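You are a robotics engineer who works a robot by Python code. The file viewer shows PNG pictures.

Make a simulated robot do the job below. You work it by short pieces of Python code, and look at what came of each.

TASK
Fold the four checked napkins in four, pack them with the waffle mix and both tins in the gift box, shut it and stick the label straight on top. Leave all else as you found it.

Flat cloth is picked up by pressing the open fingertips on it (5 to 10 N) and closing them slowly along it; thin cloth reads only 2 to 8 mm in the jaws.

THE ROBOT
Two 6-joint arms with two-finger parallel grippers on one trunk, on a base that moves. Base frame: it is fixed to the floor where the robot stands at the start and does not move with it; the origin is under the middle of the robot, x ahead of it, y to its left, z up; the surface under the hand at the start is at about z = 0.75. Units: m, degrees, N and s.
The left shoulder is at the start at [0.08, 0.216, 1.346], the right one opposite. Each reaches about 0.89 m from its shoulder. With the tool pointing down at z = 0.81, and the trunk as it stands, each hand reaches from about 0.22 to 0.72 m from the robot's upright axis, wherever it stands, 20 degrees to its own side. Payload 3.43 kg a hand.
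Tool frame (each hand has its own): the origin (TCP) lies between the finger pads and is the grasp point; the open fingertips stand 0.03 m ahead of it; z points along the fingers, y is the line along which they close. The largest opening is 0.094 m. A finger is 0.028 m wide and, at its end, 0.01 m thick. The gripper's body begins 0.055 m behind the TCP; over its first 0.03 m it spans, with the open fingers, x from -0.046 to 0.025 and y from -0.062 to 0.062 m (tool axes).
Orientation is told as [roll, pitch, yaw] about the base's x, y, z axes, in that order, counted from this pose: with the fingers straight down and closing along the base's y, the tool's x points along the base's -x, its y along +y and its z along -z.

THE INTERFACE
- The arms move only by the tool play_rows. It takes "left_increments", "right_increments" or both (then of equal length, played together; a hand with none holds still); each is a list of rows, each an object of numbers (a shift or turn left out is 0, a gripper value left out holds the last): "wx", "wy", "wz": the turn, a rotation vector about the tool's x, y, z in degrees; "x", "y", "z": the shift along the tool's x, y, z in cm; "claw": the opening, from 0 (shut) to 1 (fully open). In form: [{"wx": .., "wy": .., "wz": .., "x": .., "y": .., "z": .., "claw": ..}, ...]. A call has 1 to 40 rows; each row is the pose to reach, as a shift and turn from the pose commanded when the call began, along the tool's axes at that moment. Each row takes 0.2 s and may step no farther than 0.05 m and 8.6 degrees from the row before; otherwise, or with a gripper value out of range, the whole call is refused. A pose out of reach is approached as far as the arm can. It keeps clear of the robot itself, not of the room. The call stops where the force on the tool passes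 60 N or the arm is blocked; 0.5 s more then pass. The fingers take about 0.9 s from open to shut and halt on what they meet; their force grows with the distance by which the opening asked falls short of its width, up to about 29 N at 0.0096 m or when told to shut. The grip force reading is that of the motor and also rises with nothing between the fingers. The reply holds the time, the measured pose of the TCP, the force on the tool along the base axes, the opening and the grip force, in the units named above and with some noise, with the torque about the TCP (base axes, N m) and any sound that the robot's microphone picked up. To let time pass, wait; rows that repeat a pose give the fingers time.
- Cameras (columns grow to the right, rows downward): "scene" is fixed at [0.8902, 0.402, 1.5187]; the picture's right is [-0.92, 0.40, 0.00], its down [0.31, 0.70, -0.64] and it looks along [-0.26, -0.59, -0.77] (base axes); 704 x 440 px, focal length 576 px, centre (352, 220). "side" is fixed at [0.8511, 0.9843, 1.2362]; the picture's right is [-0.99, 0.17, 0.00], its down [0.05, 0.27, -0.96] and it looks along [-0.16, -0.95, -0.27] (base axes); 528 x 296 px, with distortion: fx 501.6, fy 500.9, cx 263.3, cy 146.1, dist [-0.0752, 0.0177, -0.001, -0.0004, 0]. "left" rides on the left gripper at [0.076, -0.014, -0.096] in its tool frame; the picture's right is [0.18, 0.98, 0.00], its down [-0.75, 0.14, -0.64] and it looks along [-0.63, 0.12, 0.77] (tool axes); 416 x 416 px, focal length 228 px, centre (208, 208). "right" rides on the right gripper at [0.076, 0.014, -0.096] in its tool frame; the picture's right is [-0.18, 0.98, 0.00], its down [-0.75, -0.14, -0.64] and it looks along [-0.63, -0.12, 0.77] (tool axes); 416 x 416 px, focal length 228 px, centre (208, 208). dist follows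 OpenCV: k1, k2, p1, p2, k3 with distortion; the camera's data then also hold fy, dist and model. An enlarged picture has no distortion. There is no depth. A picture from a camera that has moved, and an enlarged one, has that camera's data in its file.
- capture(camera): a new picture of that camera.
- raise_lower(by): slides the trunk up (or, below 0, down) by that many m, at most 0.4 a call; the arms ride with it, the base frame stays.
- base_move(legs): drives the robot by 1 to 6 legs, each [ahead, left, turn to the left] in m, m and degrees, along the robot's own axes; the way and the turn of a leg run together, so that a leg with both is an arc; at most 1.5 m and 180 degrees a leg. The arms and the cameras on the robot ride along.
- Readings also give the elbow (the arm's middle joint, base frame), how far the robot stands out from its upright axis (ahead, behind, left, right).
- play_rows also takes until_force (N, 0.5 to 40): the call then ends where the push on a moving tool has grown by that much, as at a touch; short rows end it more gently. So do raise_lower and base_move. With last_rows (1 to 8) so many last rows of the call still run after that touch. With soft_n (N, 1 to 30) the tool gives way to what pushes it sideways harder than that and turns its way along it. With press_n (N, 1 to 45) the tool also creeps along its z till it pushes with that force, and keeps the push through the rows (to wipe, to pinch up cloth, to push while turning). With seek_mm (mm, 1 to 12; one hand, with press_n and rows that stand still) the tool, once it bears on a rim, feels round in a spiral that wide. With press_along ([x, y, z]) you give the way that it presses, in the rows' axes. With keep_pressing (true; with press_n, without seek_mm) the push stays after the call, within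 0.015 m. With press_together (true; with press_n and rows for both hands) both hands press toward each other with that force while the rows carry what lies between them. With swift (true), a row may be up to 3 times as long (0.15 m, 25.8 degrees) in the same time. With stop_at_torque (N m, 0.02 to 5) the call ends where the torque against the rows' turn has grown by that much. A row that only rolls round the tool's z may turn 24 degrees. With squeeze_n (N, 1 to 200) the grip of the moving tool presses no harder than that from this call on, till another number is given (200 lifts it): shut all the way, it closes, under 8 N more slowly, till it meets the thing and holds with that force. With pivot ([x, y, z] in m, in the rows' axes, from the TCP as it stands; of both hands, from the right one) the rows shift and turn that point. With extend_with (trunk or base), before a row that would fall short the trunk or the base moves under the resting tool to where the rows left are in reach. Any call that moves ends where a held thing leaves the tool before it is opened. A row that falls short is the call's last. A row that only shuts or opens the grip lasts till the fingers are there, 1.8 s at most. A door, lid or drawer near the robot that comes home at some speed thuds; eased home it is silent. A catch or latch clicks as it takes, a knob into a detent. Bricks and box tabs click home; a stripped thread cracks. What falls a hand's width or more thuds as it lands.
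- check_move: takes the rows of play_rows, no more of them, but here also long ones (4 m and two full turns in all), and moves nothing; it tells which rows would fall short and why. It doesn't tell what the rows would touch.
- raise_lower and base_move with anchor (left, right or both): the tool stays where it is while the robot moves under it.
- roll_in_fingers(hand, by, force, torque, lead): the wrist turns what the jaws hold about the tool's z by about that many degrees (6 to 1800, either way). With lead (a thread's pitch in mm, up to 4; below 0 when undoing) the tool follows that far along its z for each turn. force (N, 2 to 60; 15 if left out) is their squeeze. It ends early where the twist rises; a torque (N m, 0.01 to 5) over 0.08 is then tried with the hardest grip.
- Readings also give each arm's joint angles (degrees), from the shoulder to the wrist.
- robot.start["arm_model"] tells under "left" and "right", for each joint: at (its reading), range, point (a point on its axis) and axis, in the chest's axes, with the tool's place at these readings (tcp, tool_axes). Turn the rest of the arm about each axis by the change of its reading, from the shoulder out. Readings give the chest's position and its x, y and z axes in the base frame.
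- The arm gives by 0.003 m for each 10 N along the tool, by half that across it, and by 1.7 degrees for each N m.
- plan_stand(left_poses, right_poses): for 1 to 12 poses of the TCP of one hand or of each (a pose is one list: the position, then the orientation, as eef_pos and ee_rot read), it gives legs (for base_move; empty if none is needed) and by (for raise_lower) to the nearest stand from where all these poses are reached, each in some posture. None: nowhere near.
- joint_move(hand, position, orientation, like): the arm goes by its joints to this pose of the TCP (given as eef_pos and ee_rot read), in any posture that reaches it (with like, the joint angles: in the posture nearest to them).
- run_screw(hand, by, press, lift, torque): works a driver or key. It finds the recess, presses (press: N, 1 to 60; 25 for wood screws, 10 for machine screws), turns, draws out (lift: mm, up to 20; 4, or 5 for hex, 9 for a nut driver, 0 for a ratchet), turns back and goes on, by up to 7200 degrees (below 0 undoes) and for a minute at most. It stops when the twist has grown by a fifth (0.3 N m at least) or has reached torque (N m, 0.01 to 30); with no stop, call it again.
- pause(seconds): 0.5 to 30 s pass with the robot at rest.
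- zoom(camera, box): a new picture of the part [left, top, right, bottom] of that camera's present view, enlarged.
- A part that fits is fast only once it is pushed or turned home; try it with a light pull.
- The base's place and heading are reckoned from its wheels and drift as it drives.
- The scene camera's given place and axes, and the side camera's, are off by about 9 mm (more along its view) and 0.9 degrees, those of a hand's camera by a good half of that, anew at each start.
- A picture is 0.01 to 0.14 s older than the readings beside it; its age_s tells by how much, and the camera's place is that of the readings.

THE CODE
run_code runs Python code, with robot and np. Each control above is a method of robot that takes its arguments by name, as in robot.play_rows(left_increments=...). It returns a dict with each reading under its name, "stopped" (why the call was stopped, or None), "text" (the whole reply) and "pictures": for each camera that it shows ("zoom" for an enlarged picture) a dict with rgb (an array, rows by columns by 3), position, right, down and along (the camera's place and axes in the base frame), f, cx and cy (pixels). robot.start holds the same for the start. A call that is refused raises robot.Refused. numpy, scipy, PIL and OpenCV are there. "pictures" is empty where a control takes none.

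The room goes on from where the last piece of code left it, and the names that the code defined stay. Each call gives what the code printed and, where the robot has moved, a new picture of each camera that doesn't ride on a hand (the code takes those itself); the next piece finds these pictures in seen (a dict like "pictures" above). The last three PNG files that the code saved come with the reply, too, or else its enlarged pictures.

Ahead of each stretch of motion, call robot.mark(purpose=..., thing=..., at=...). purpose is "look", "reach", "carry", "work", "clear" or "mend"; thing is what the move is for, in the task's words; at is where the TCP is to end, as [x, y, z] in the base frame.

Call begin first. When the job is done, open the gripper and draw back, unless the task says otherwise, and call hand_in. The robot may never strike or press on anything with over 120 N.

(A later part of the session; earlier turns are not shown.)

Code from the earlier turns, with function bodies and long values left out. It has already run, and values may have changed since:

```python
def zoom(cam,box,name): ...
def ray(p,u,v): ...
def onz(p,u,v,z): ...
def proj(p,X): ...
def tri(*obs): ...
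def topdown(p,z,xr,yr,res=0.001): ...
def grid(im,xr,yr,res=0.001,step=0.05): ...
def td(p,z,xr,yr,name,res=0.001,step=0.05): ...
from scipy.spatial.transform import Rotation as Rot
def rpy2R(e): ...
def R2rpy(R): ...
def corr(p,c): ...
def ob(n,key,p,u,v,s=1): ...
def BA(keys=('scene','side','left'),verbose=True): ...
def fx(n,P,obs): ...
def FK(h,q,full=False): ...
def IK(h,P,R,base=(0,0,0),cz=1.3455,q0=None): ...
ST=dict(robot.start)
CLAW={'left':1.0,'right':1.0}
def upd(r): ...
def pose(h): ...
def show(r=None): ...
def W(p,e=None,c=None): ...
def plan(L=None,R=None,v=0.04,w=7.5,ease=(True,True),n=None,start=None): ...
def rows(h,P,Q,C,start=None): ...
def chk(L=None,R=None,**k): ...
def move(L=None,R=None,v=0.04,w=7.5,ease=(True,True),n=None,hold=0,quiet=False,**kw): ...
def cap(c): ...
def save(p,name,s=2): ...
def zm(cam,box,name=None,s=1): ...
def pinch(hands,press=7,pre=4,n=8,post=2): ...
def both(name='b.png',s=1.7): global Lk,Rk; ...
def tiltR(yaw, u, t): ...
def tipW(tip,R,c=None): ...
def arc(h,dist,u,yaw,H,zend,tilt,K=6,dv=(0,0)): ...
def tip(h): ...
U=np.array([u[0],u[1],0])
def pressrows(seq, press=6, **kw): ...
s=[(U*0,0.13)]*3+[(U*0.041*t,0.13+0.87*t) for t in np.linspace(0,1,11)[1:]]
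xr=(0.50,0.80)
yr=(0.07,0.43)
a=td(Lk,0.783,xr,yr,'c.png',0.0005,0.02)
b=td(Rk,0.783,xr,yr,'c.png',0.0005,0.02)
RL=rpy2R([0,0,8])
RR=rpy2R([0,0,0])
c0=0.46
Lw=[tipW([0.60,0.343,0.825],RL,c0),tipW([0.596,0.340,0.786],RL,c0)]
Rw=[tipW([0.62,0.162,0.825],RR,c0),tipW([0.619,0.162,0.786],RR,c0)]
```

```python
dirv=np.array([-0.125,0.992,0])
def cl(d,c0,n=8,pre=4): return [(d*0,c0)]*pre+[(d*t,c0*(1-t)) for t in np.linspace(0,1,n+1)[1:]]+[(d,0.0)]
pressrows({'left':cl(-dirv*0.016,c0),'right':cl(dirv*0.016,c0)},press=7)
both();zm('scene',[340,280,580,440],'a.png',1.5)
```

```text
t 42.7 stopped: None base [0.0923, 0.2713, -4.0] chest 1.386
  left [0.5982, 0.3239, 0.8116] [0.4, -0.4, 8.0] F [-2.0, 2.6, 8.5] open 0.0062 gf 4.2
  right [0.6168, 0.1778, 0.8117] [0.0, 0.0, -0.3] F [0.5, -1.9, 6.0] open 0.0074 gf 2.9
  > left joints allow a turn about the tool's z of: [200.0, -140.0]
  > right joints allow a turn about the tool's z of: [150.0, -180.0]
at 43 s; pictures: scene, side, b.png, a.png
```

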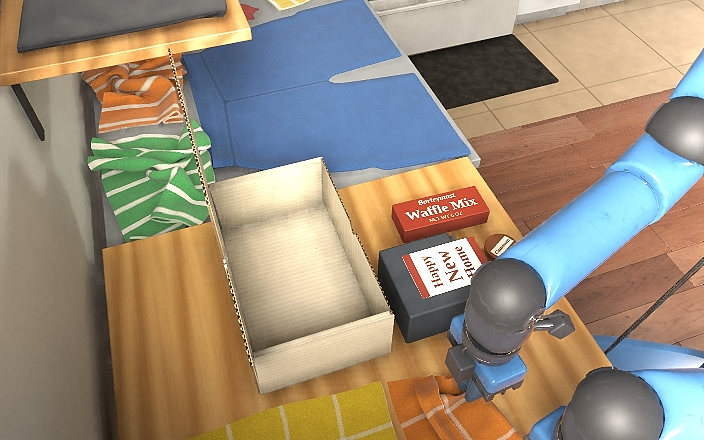

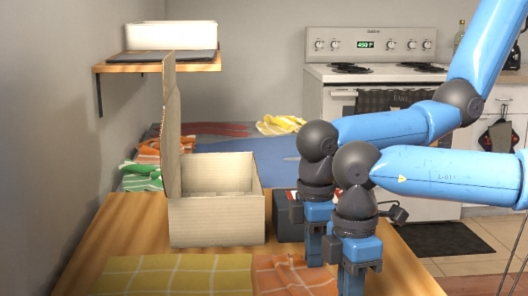

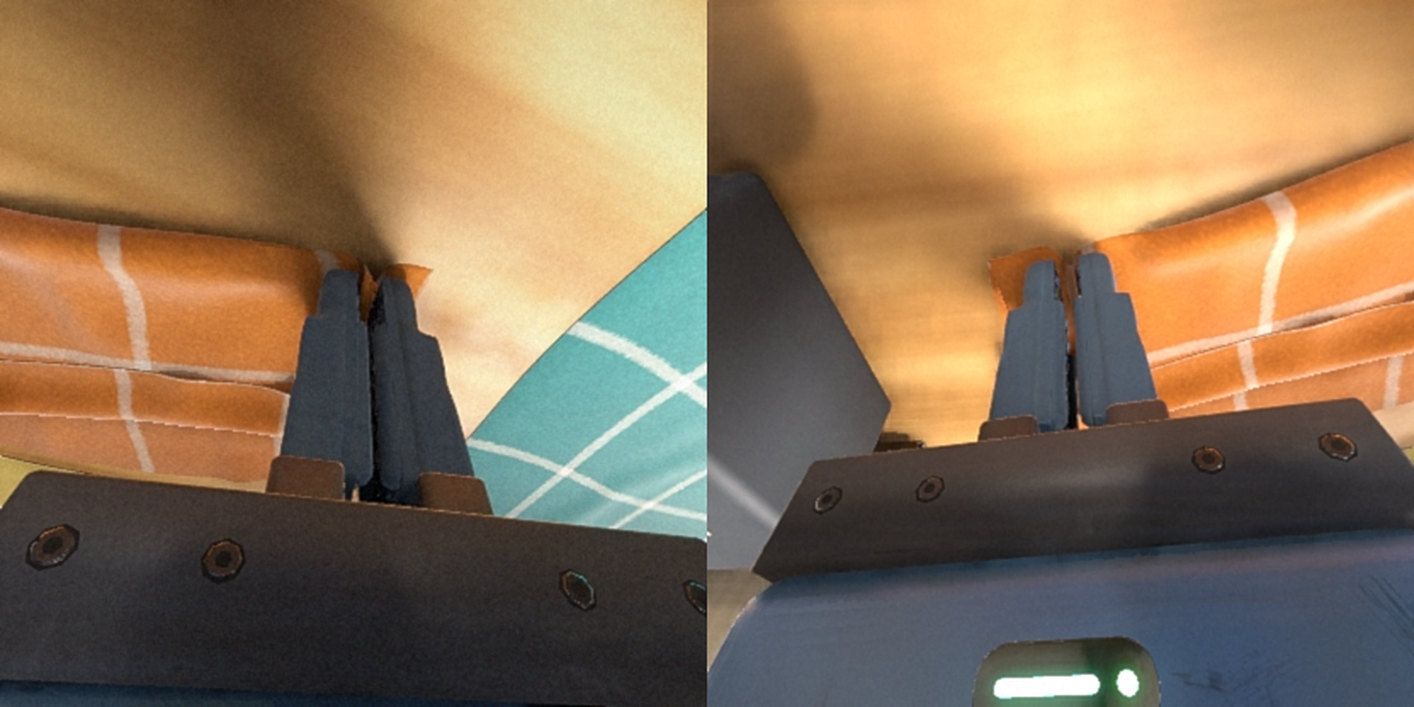

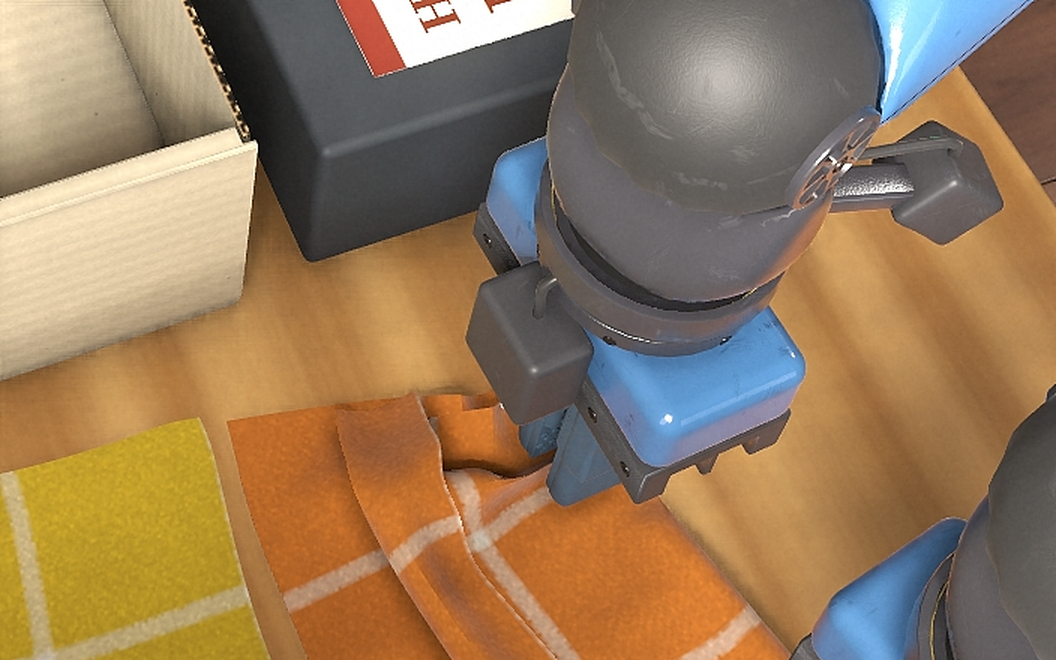

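```python
def refresh():
    r=robot.capture(camera='side');upd(r);return r
print(refresh().keys());show()
RL=rpy2R([0,0,-2]);RR=rpy2R([0,0,-6])
Lw=[tipW([0.603,0.324,0.82],rpy2R([0,0,6])),tipW([0.645,0.332,0.912],rpy2R([0,-8,-4]))]
Rw=[tipW([0.617,0.178,0.82],rpy2R([0,0,-1])),tipW([0.635,0.184,0.912],rpy2R([0,-8,-4]))]
chk(Lw,Rw,v=0.025)
if ST['left_gripper_force']>15 and ST['right_gripper_force']>15:
    robot.mark(purpose='mend',thing='orange checked napkin',at=list(Lw[-1][0]))
    move(Lw,Rw,v=0.025)
    both();zm('scene',[340,280,580,440],'a.png',1.5);zm('side',[220,170,420,296],'c.png',2)
```

```text
dict_keys(['stopped', 'text', 'taken', 'pictures'])
t 42.7 stopped: None base [0.0923, 0.2713, -4.0] chest 1.386
  left [0.5982, 0.3239, 0.8116] [0.4, -0.4, 8.0] F [-2.0, 2.6, 8.5] open 0.0062 gf 4.2
  right [0.6168, 0.1778, 0.8117] [0.0, 0.0, -0.3] F [0.5, -1.9, 6.0] open 0.0074 gf 2.9
  > taken
7 rows: every row is in reach
at 43 s; pictures: scene, side
```

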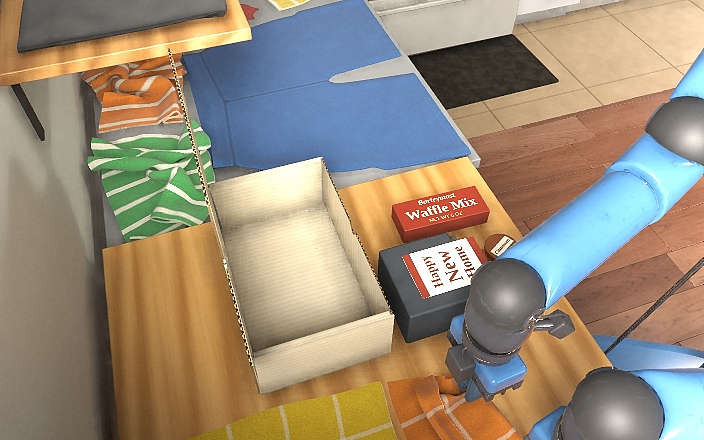

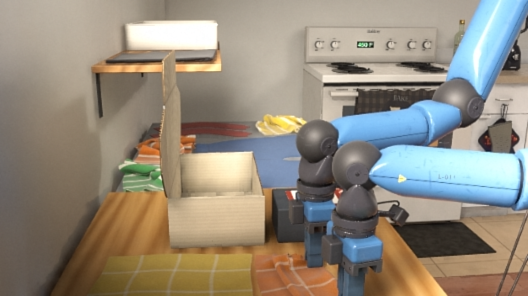

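```python
show(upd(robot.pause(seconds=0.5)))
if ST['left_gripper_force']>15 and ST['right_gripper_force']>15:
    robot.mark(purpose='mend',thing='orange checked napkin',at=list(Lw[-1][0]))
    move(Lw,Rw,v=0.025)
    both();zm('scene',[340,280,580,440],'a.png',1.5);zm('side',[220,170,420,296],'c.png',2)
```

```text
t 43.2 stopped: None base [0.0923, 0.2713, -4.0] chest 1.3859
  left [0.5982, 0.3239, 0.8116] [0.4, -0.4, 8.0] F [-2.2, 2.5, 8.8] open 0.0062 gf 3.4
  right [0.6169, 0.1778, 0.8117] [0.0, 0.0, -0.3] F [0.2, -1.9, 6.2] open 0.0074 gf 2.8
at 43 s; pictures: scene, side
```

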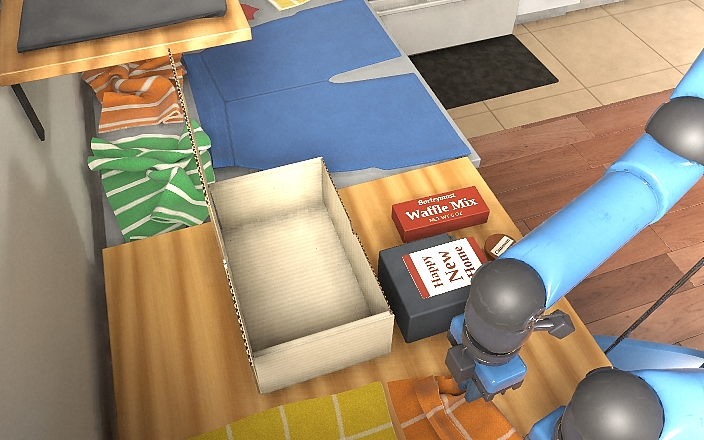

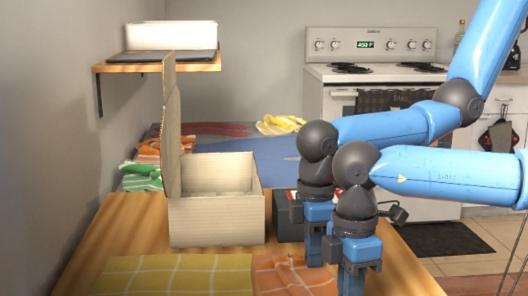

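```python
r=upd(robot.play_rows(left_increments=[dict(claw=0)],right_increments=[dict(claw=0)]));show(r)
if ST['left_gripper_force']>15 and ST['right_gripper_force']>15:
    robot.mark(purpose='mend',thing='orange checked napkin',at=list(Lw[-1][0]))
    move(Lw,Rw,v=0.025)
    both();zm('scene',[340,280,580,440],'a.png',1.5);zm('side',[220,170,420,296],'c.png',2)
```

```text
t 43.4 stopped: None base [0.0923, 0.2713, -4.0] chest 1.3859
  left [0.5983, 0.3239, 0.8116] [0.4, -0.4, 8.0] F [-2.3, 2.5, 8.9] open 0.0062 gf 3.0
  right [0.6169, 0.1778, 0.8117] [0.0, 0.0, -0.3] F [0.0, -1.8, 6.2] open 0.0074 gf 3.2
  > left joints allow a turn about the tool's z of: [200.0, -140.0]
  > right joints allow a turn about the tool's z of: [150.0, -180.0]
at 43 s; pictures: scene, side
```

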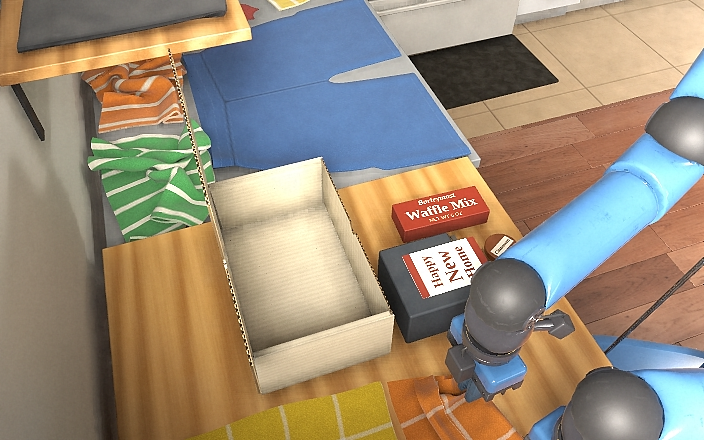

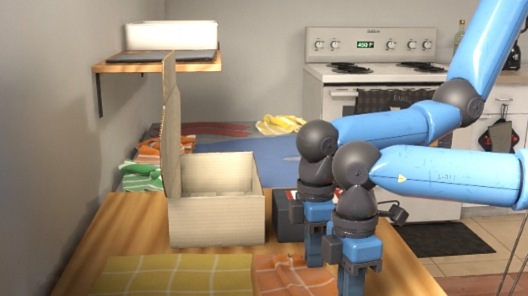

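```python
r=upd(robot.play_rows(left_increments=[dict(claw=0)]*3,right_increments=[dict(claw=0)]*3,squeeze_n=25));show(r)
```

```text
t 44.3 stopped: None base [0.0923, 0.2713, -4.0] chest 1.3859
  left [0.5984, 0.3236, 0.8116] [0.1, -0.4, 8.0] F [-2.5, 0.8, 9.0] open 0.0026 gf 28.8
  right [0.6168, 0.178, 0.8116] [0.0, 0.0, -0.4] F [0.1, -1.0, 6.6] open 0.0026 gf 28.8
  > left joints allow a turn about the tool's z of: [200.0, -140.0]
  > right joints allow a turn about the tool's z of: [150.0, -180.0]
at 44 s; pictures: scene, side
```

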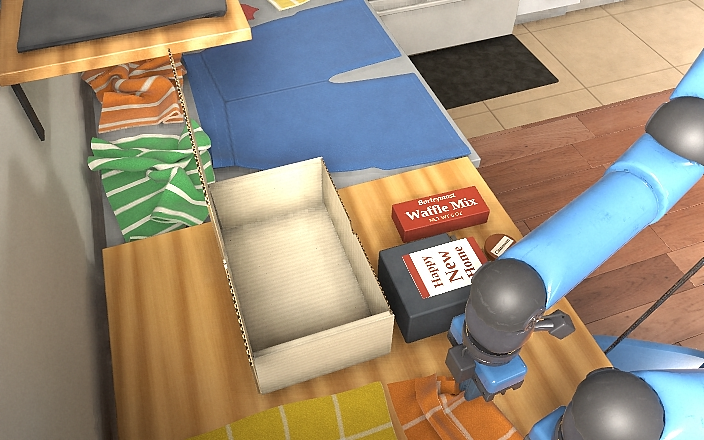

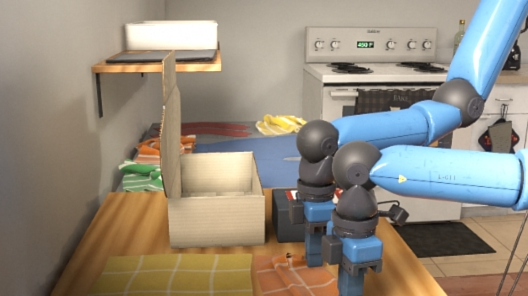

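```python
robot.mark(purpose='mend',thing='orange checked napkin',at=list(Lw[-1][0]))
move(Lw,Rw,v=0.025,squeeze_n=200)
both();zm('scene',[340,280,580,440],'a.png',1.5);zm('side',[220,170,420,296],'c.png',2)
```

```text
t 46.0 stopped: None base [0.0923, 0.2713, -4.0] chest 1.3859
  left [0.6417, 0.3324, 0.9379] [-0.2, -7.7, -3.8] F [-2.6, 0.2, -1.2] open 0.0024 gf 28.8
  right [0.6308, 0.1846, 0.9385] [0.2, -7.9, -3.6] F [0.3, 1.0, 0.1] open 0.0026 gf 29.3
  > left joints allow a turn about the tool's z of: [180.0, -150.0]
  > right joints allow a turn about the tool's z of: [150.0, -190.0]
at 47 s; pictures: scene, side, b.png, a.png, c.png
```

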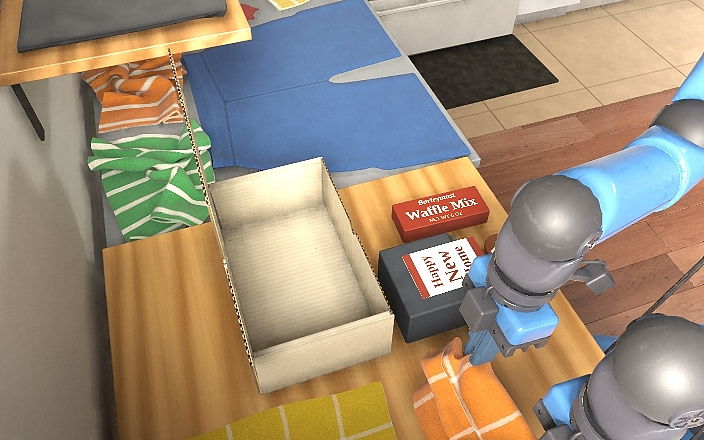

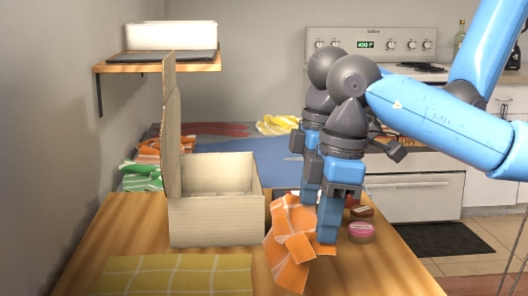

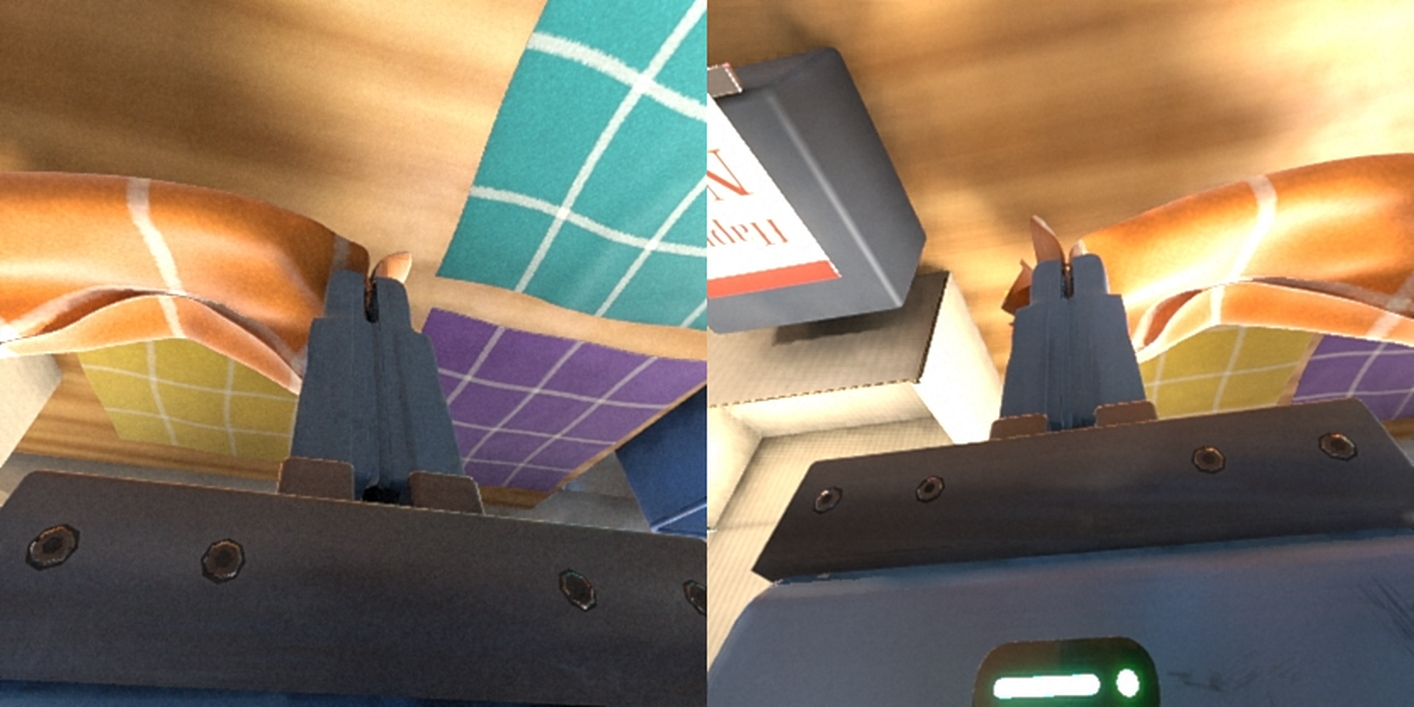

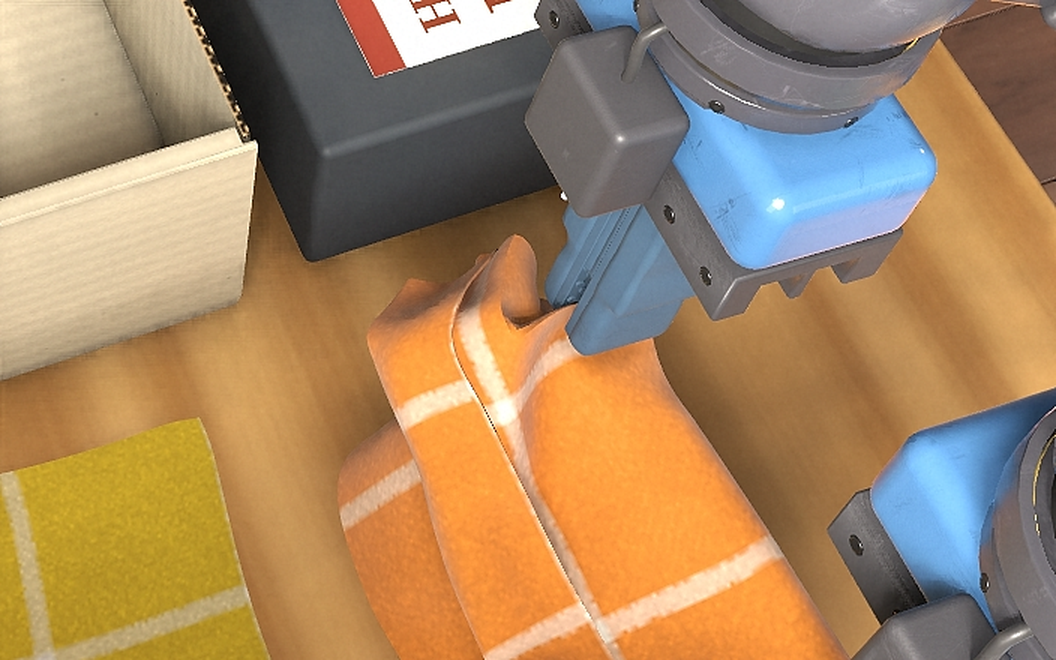

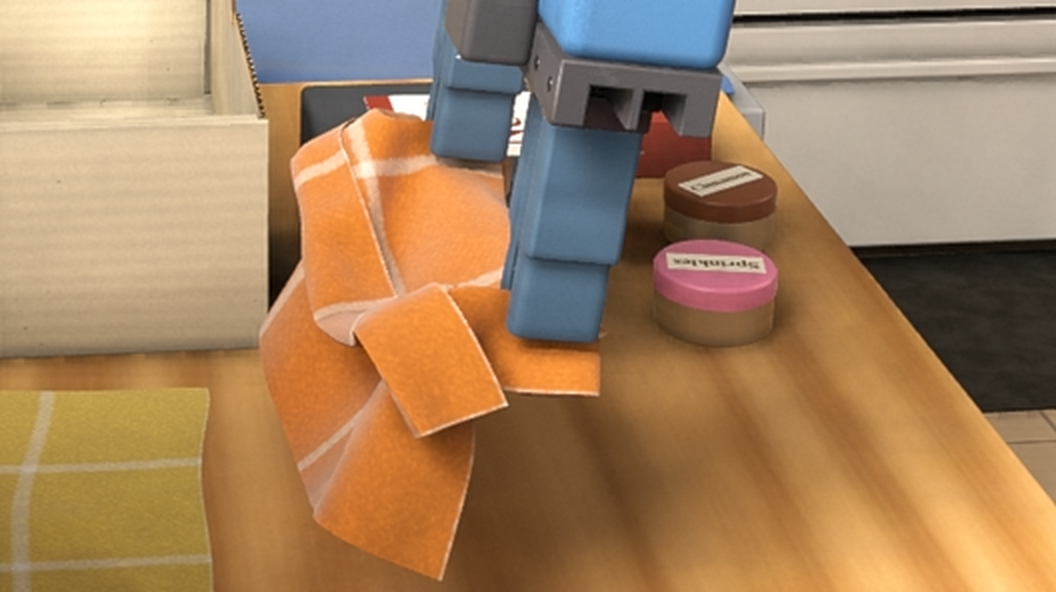

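```python
zm('side',[245,180,365,296],'c.png',2.8)
zl=zm('left',[110,70,290,250]);zr=zm('right',[140,70,320,250]);save(np.hstack([zl['rgb'],zr['rgb']]),'b.png',1.8)
zm('scene',[395,325,565,440],'a.png',1.8)
```

```text
at 47 s; pictures: c.png, b.png, a.png
```

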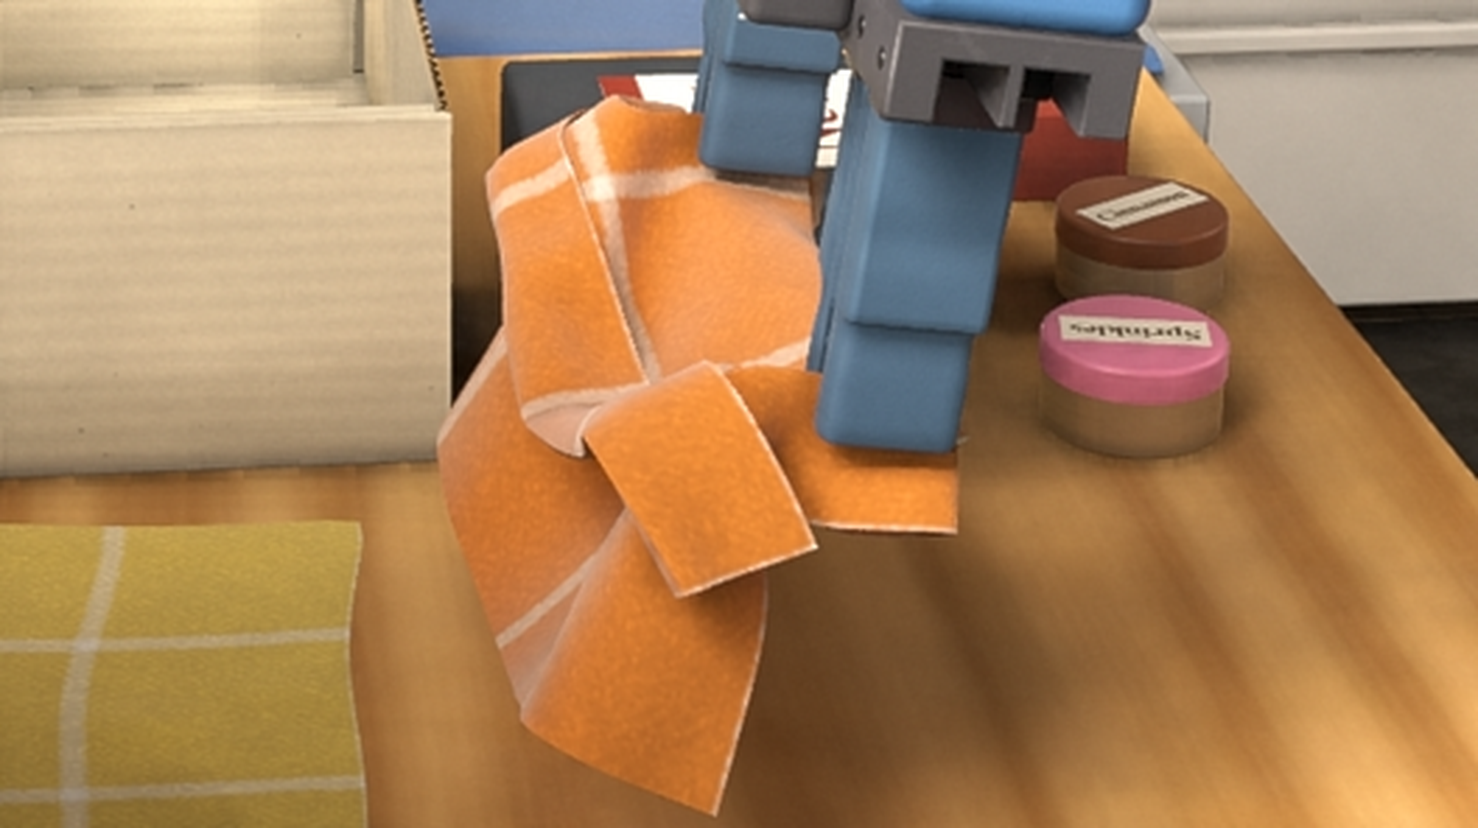

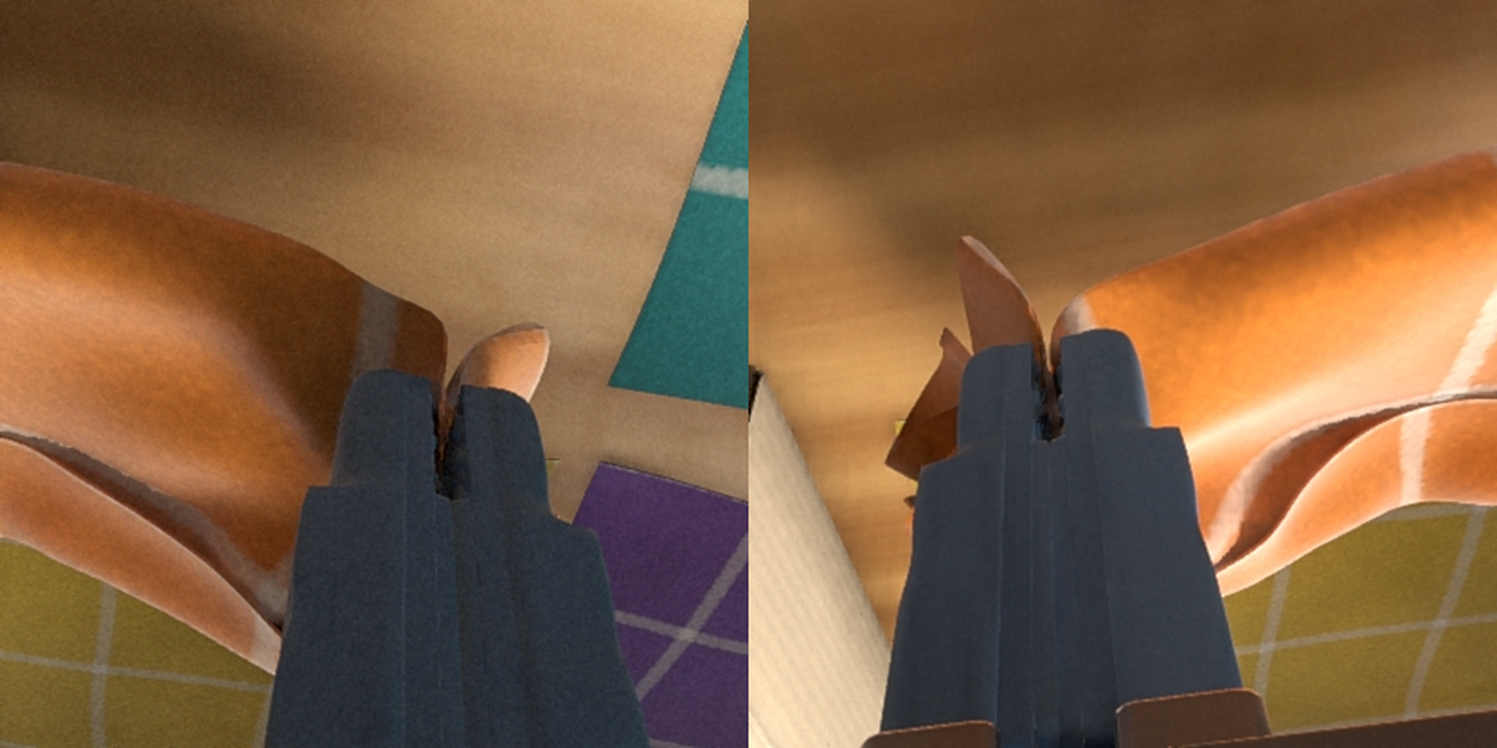

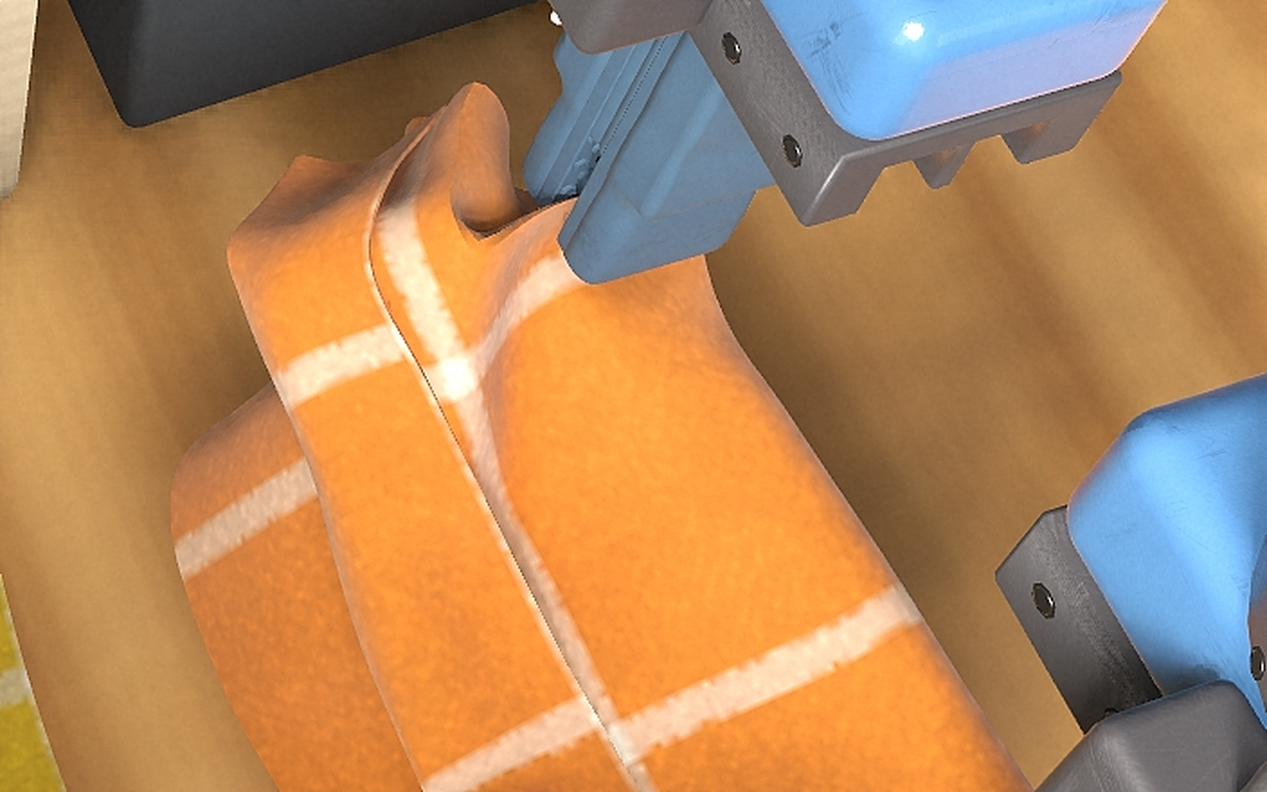

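```python
def Rw_(yaw,roll=0,pitch=0): return Rot.from_euler('z',yaw,degrees=True).as_matrix()@rpy2R([roll,pitch,0])
RL=Rw_(-4,-2);RR=Rw_(-4,2)
print('outer finger dz',(RL[:,1]*0.02)[2],(-RR[:,1]*0.02)[2])
Lw=[tipW([0.615,0.335,0.862],Rw_(-4,0,-6)),tipW([0.555,0.339,0.805],Rw_(-4,-1,-2)),tipW([0.520,0.342,0.786],RL)]
Rw=[tipW([0.604,0.187,0.862],Rw_(-4,0,-6)),tipW([0.544,0.191,0.805],Rw_(-4,1,-2)),tipW([0.509,0.194,0.786],RR)]
robot.mark(purpose='mend',thing='orange checked napkin',at=list(Lw[-1][0]))
move(Lw,Rw,v=0.02,quiet=True)
Y=np.array([0.07,0.9976,0])
def op(d,c1,n=7,pre=3): return [(d*0,0.0)]*pre+[(d*t,0.12+(c1-0.12)*t) for t in np.linspace(0,1,n+1)[1:]]+[(d,c1)]
pressrows({'left':op(Y*0.019,0.5),'right':op(-Y*0.019,0.5)},press=5)
both();zm('scene',[400,280,640,440],'a.png',1.5)
```

```text
outer finger dz -0.0006979899340500194 -0.0006979899340500194
t 52.6 stopped: None base [0.0923, 0.2713, -4.0] chest 1.3859
  left [0.5212, 0.3614, 0.8127] [-1.9, -0.3, -4.0] F [-1.5, -4.3, 3.9] open 0.0463 gf 0.1
  right [0.5077, 0.1748, 0.8127] [1.9, -0.3, -4.1] F [0.1, 3.3, 6.2] open 0.047 gf 0.0
  > left joints allow a turn about the tool's z of: [180.0, -150.0]
  > right joints allow a turn about the tool's z of: [150.0, -190.0]
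at 53 s; pictures: scene, side, b.png, a.png
```

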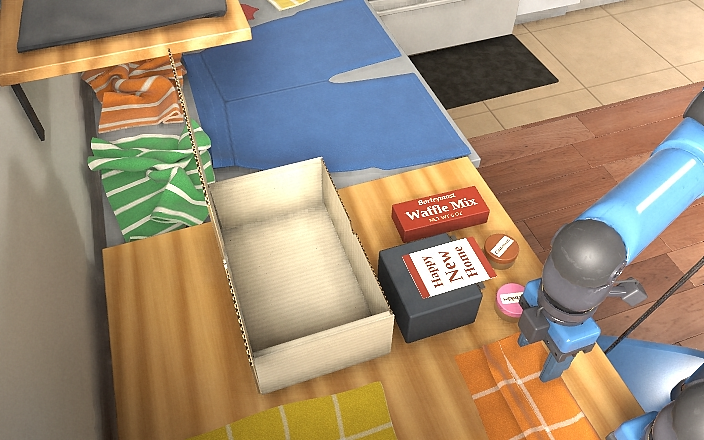

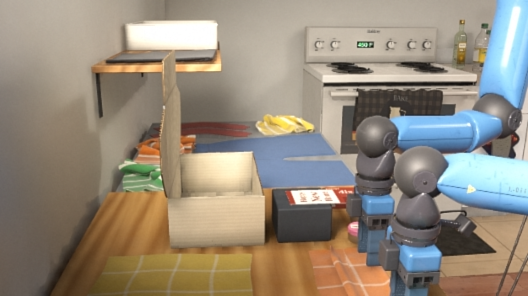

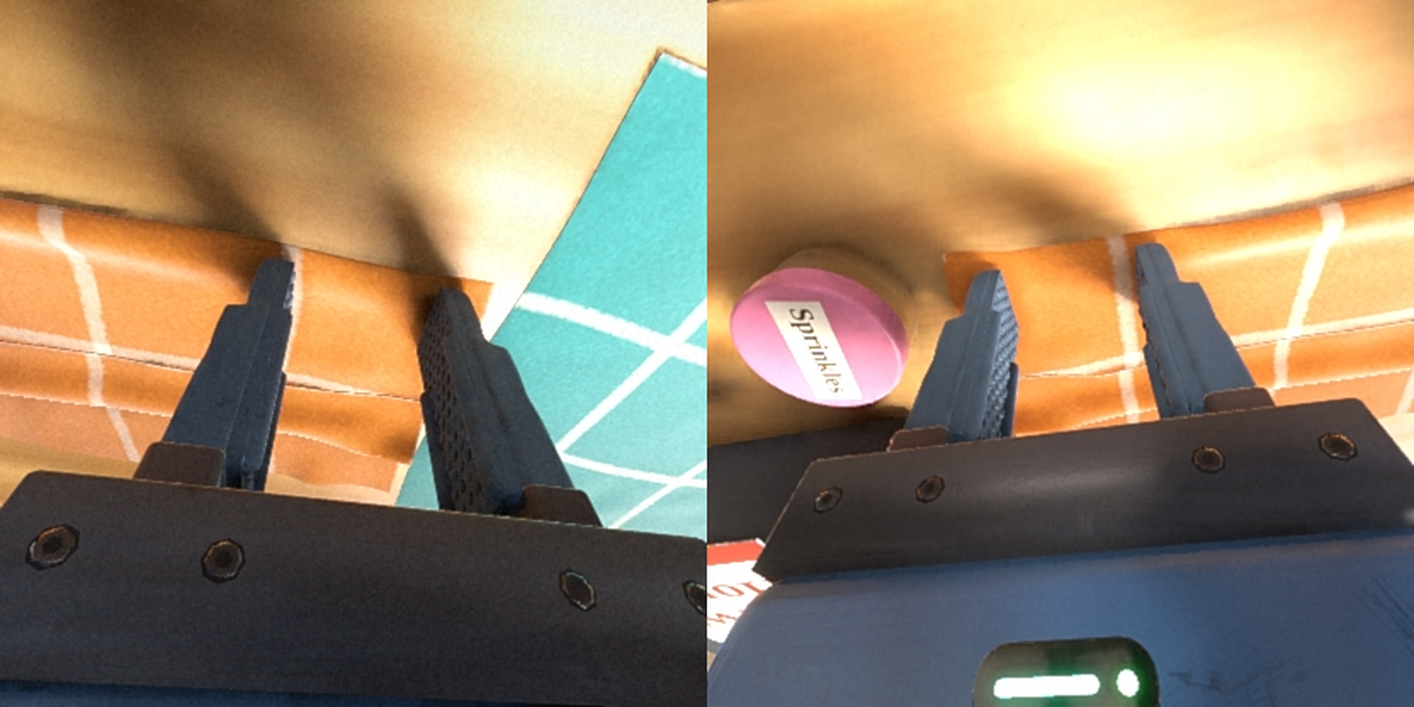

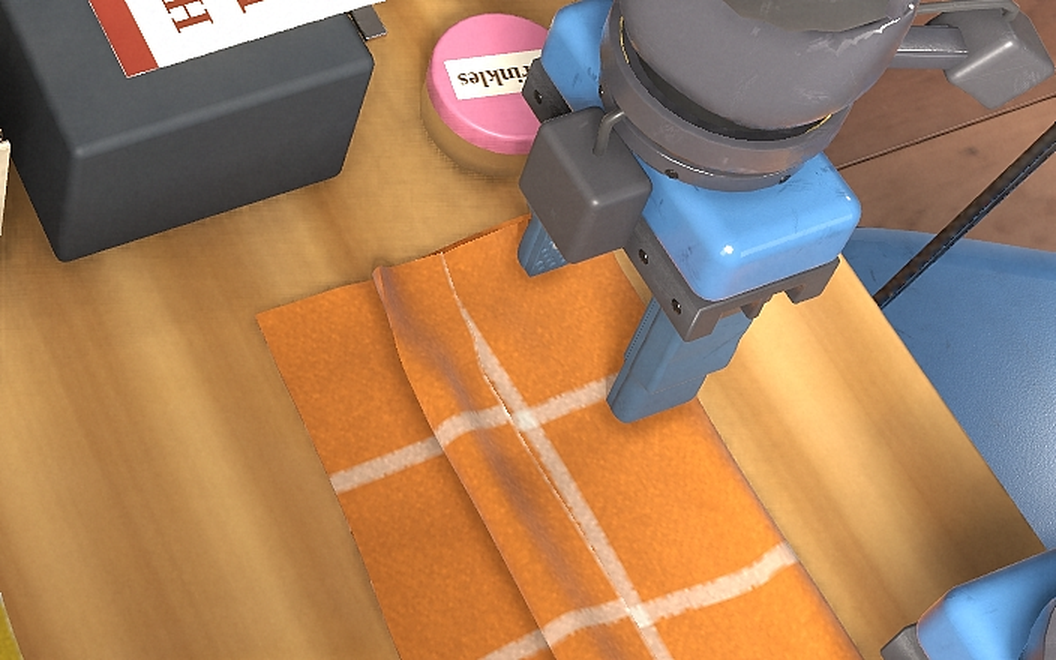

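```python
def relax(h):
    # after a press the commanded pose lies deeper than the measured one
    F=np.array(ST[h+'_force']);p,Q=pose(h);fz=-(F@Q[:,2])
    if fz>2: ST[h+'_eef_pos']=list(p+Q[:,2]*0.0003*fz)
relax('left');relax('right')
RL=Rw_(-94);RR=Rw_(86);c0=0.33
Lw=[tipW([0.527,0.362,0.812],Rw_(-14),0.5),tipW([0.615,0.368,0.822],RL,c0)]
Rw=[tipW([0.514,0.175,0.812],Rw_(6),0.5),tipW([0.603,0.160,0.822],RR,c0)]
robot.mark(purpose='mend',thing='orange checked napkin',at=[0.615,0.368,0.812])
move(Lw,Rw)
both()
xr=(0.47,0.69)
a=td(Lk,0.782,xr,(0.27,0.43),'c.png',0.0003,0.02);b=td(Rk,0.782,xr,(0.10,0.26),'c.png',0.0003,0.02)
save(np.hstack([a,b]),'c.png',1)
```

```text
t 55.9 stopped: None base [0.0923, 0.2713, -4.0] chest 1.3859
  left [0.6156, 0.369, 0.8505] [-0.3, 0.0, -94.0] F [-1.5, -1.2, -1.5] open 0.0317 gf 0.1
  right [0.6038, 0.1589, 0.8512] [0.4, 0.1, 85.8] F [-0.4, 0.4, -0.4] open 0.0324 gf 0.1
  > left joints allow a turn about the tool's z of: [90.0, -250.0]
  > right joints allow a turn about the tool's z of: [240.0, -100.0]
at 56 s; pictures: scene, side, b.png, c.png
```

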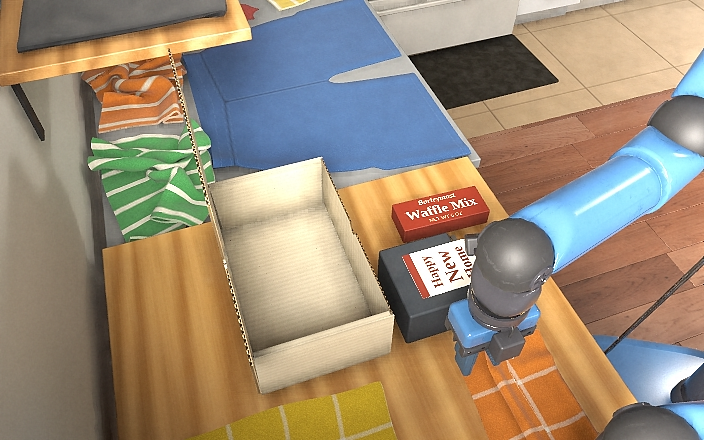

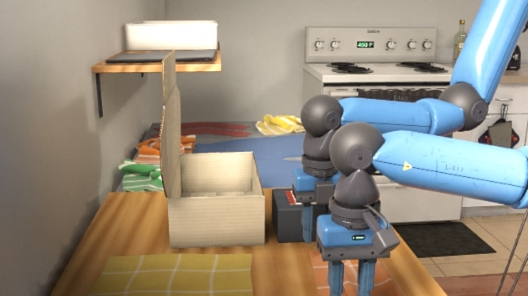

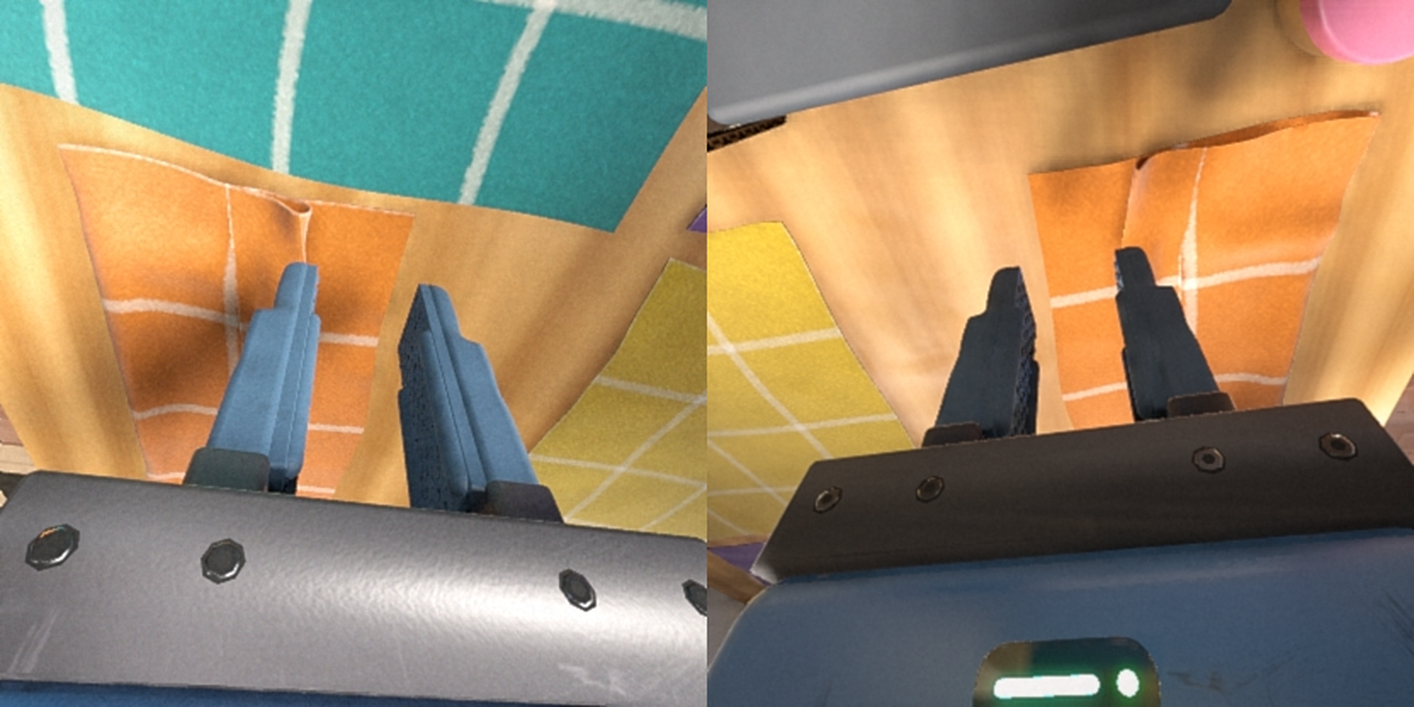

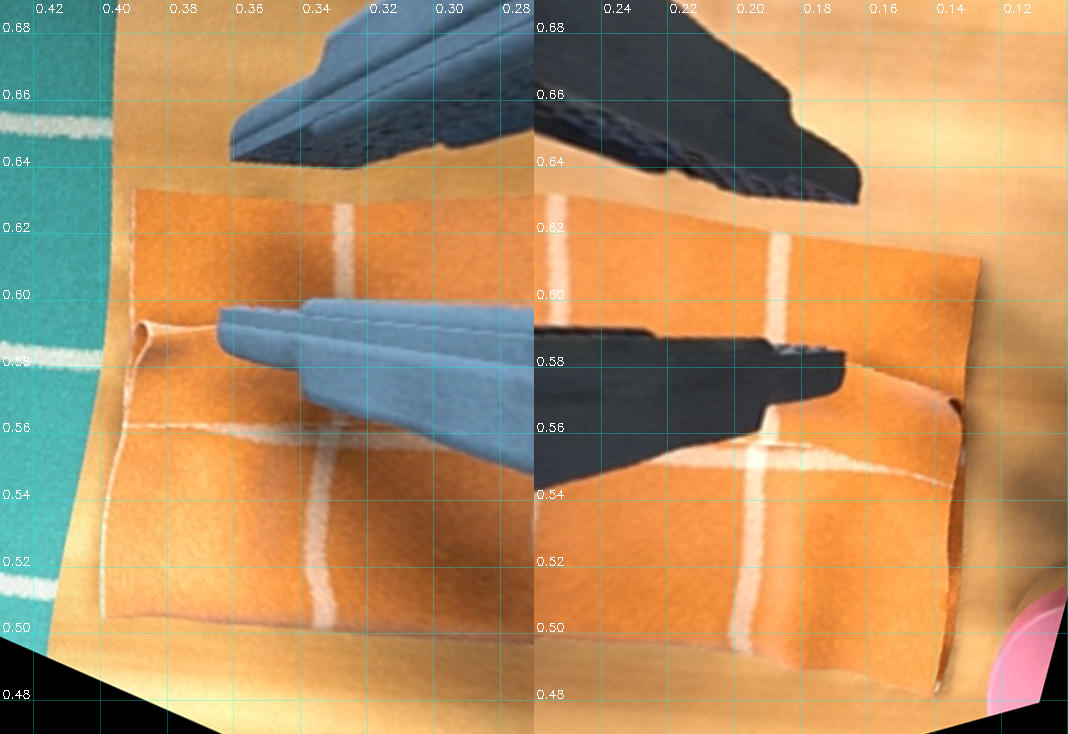

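```python
RL=Rw_(-94);RR=Rw_(84);c0=0.305
move([tipW([0.6125,0.371,0.784],RL,c0)],[tipW([0.5968,0.151,0.784],RR,c0)],v=0.02,quiet=True)
Z3=np.zeros(3)
def cl(c0,d=Z3,n=5,pre=3,post=3):
    e=np.array([0,0,-1e-5])
    s=[(Z3,c0)]*pre+[(d*t+e*(i+1),c0+(0.14-c0)*t) for i,t in enumerate(np.linspace(0,1,n+1)[1:])]
    return s+[(d+e*(n+1),0.0)]*(post+1)
pressrows({'left':cl(c0,n=4),'right':cl(c0,n=4)},press=7)
zl=zm('left',[140,100,290,250]);zr=zm('right',[140,100,290,250]);save(np.hstack([zl['rgb'],zr['rgb']]),'b.png',1.7)
zm('scene',[400,280,640,440],'a.png',1.5)
```

```text
t 61.3 stopped: None base [0.0923, 0.2713, -4.0] chest 1.3859
  left [0.6116, 0.3703, 0.8117] [-0.1, 0.1, -93.9] F [-2.3, -1.1, 6.1] open 0.0 gf 22.8
  right [0.5959, 0.151, 0.8118] [0.0, 0.1, 84.1] F [-0.5, -1.0, 8.1] open 0.0 gf 22.7
  > left joints allow a turn about the tool's z of: [90.0, -250.0]
  > right joints allow a turn about the tool's z of: [240.0, -100.0]
at 61 s; pictures: scene, side, b.png, a.png
```

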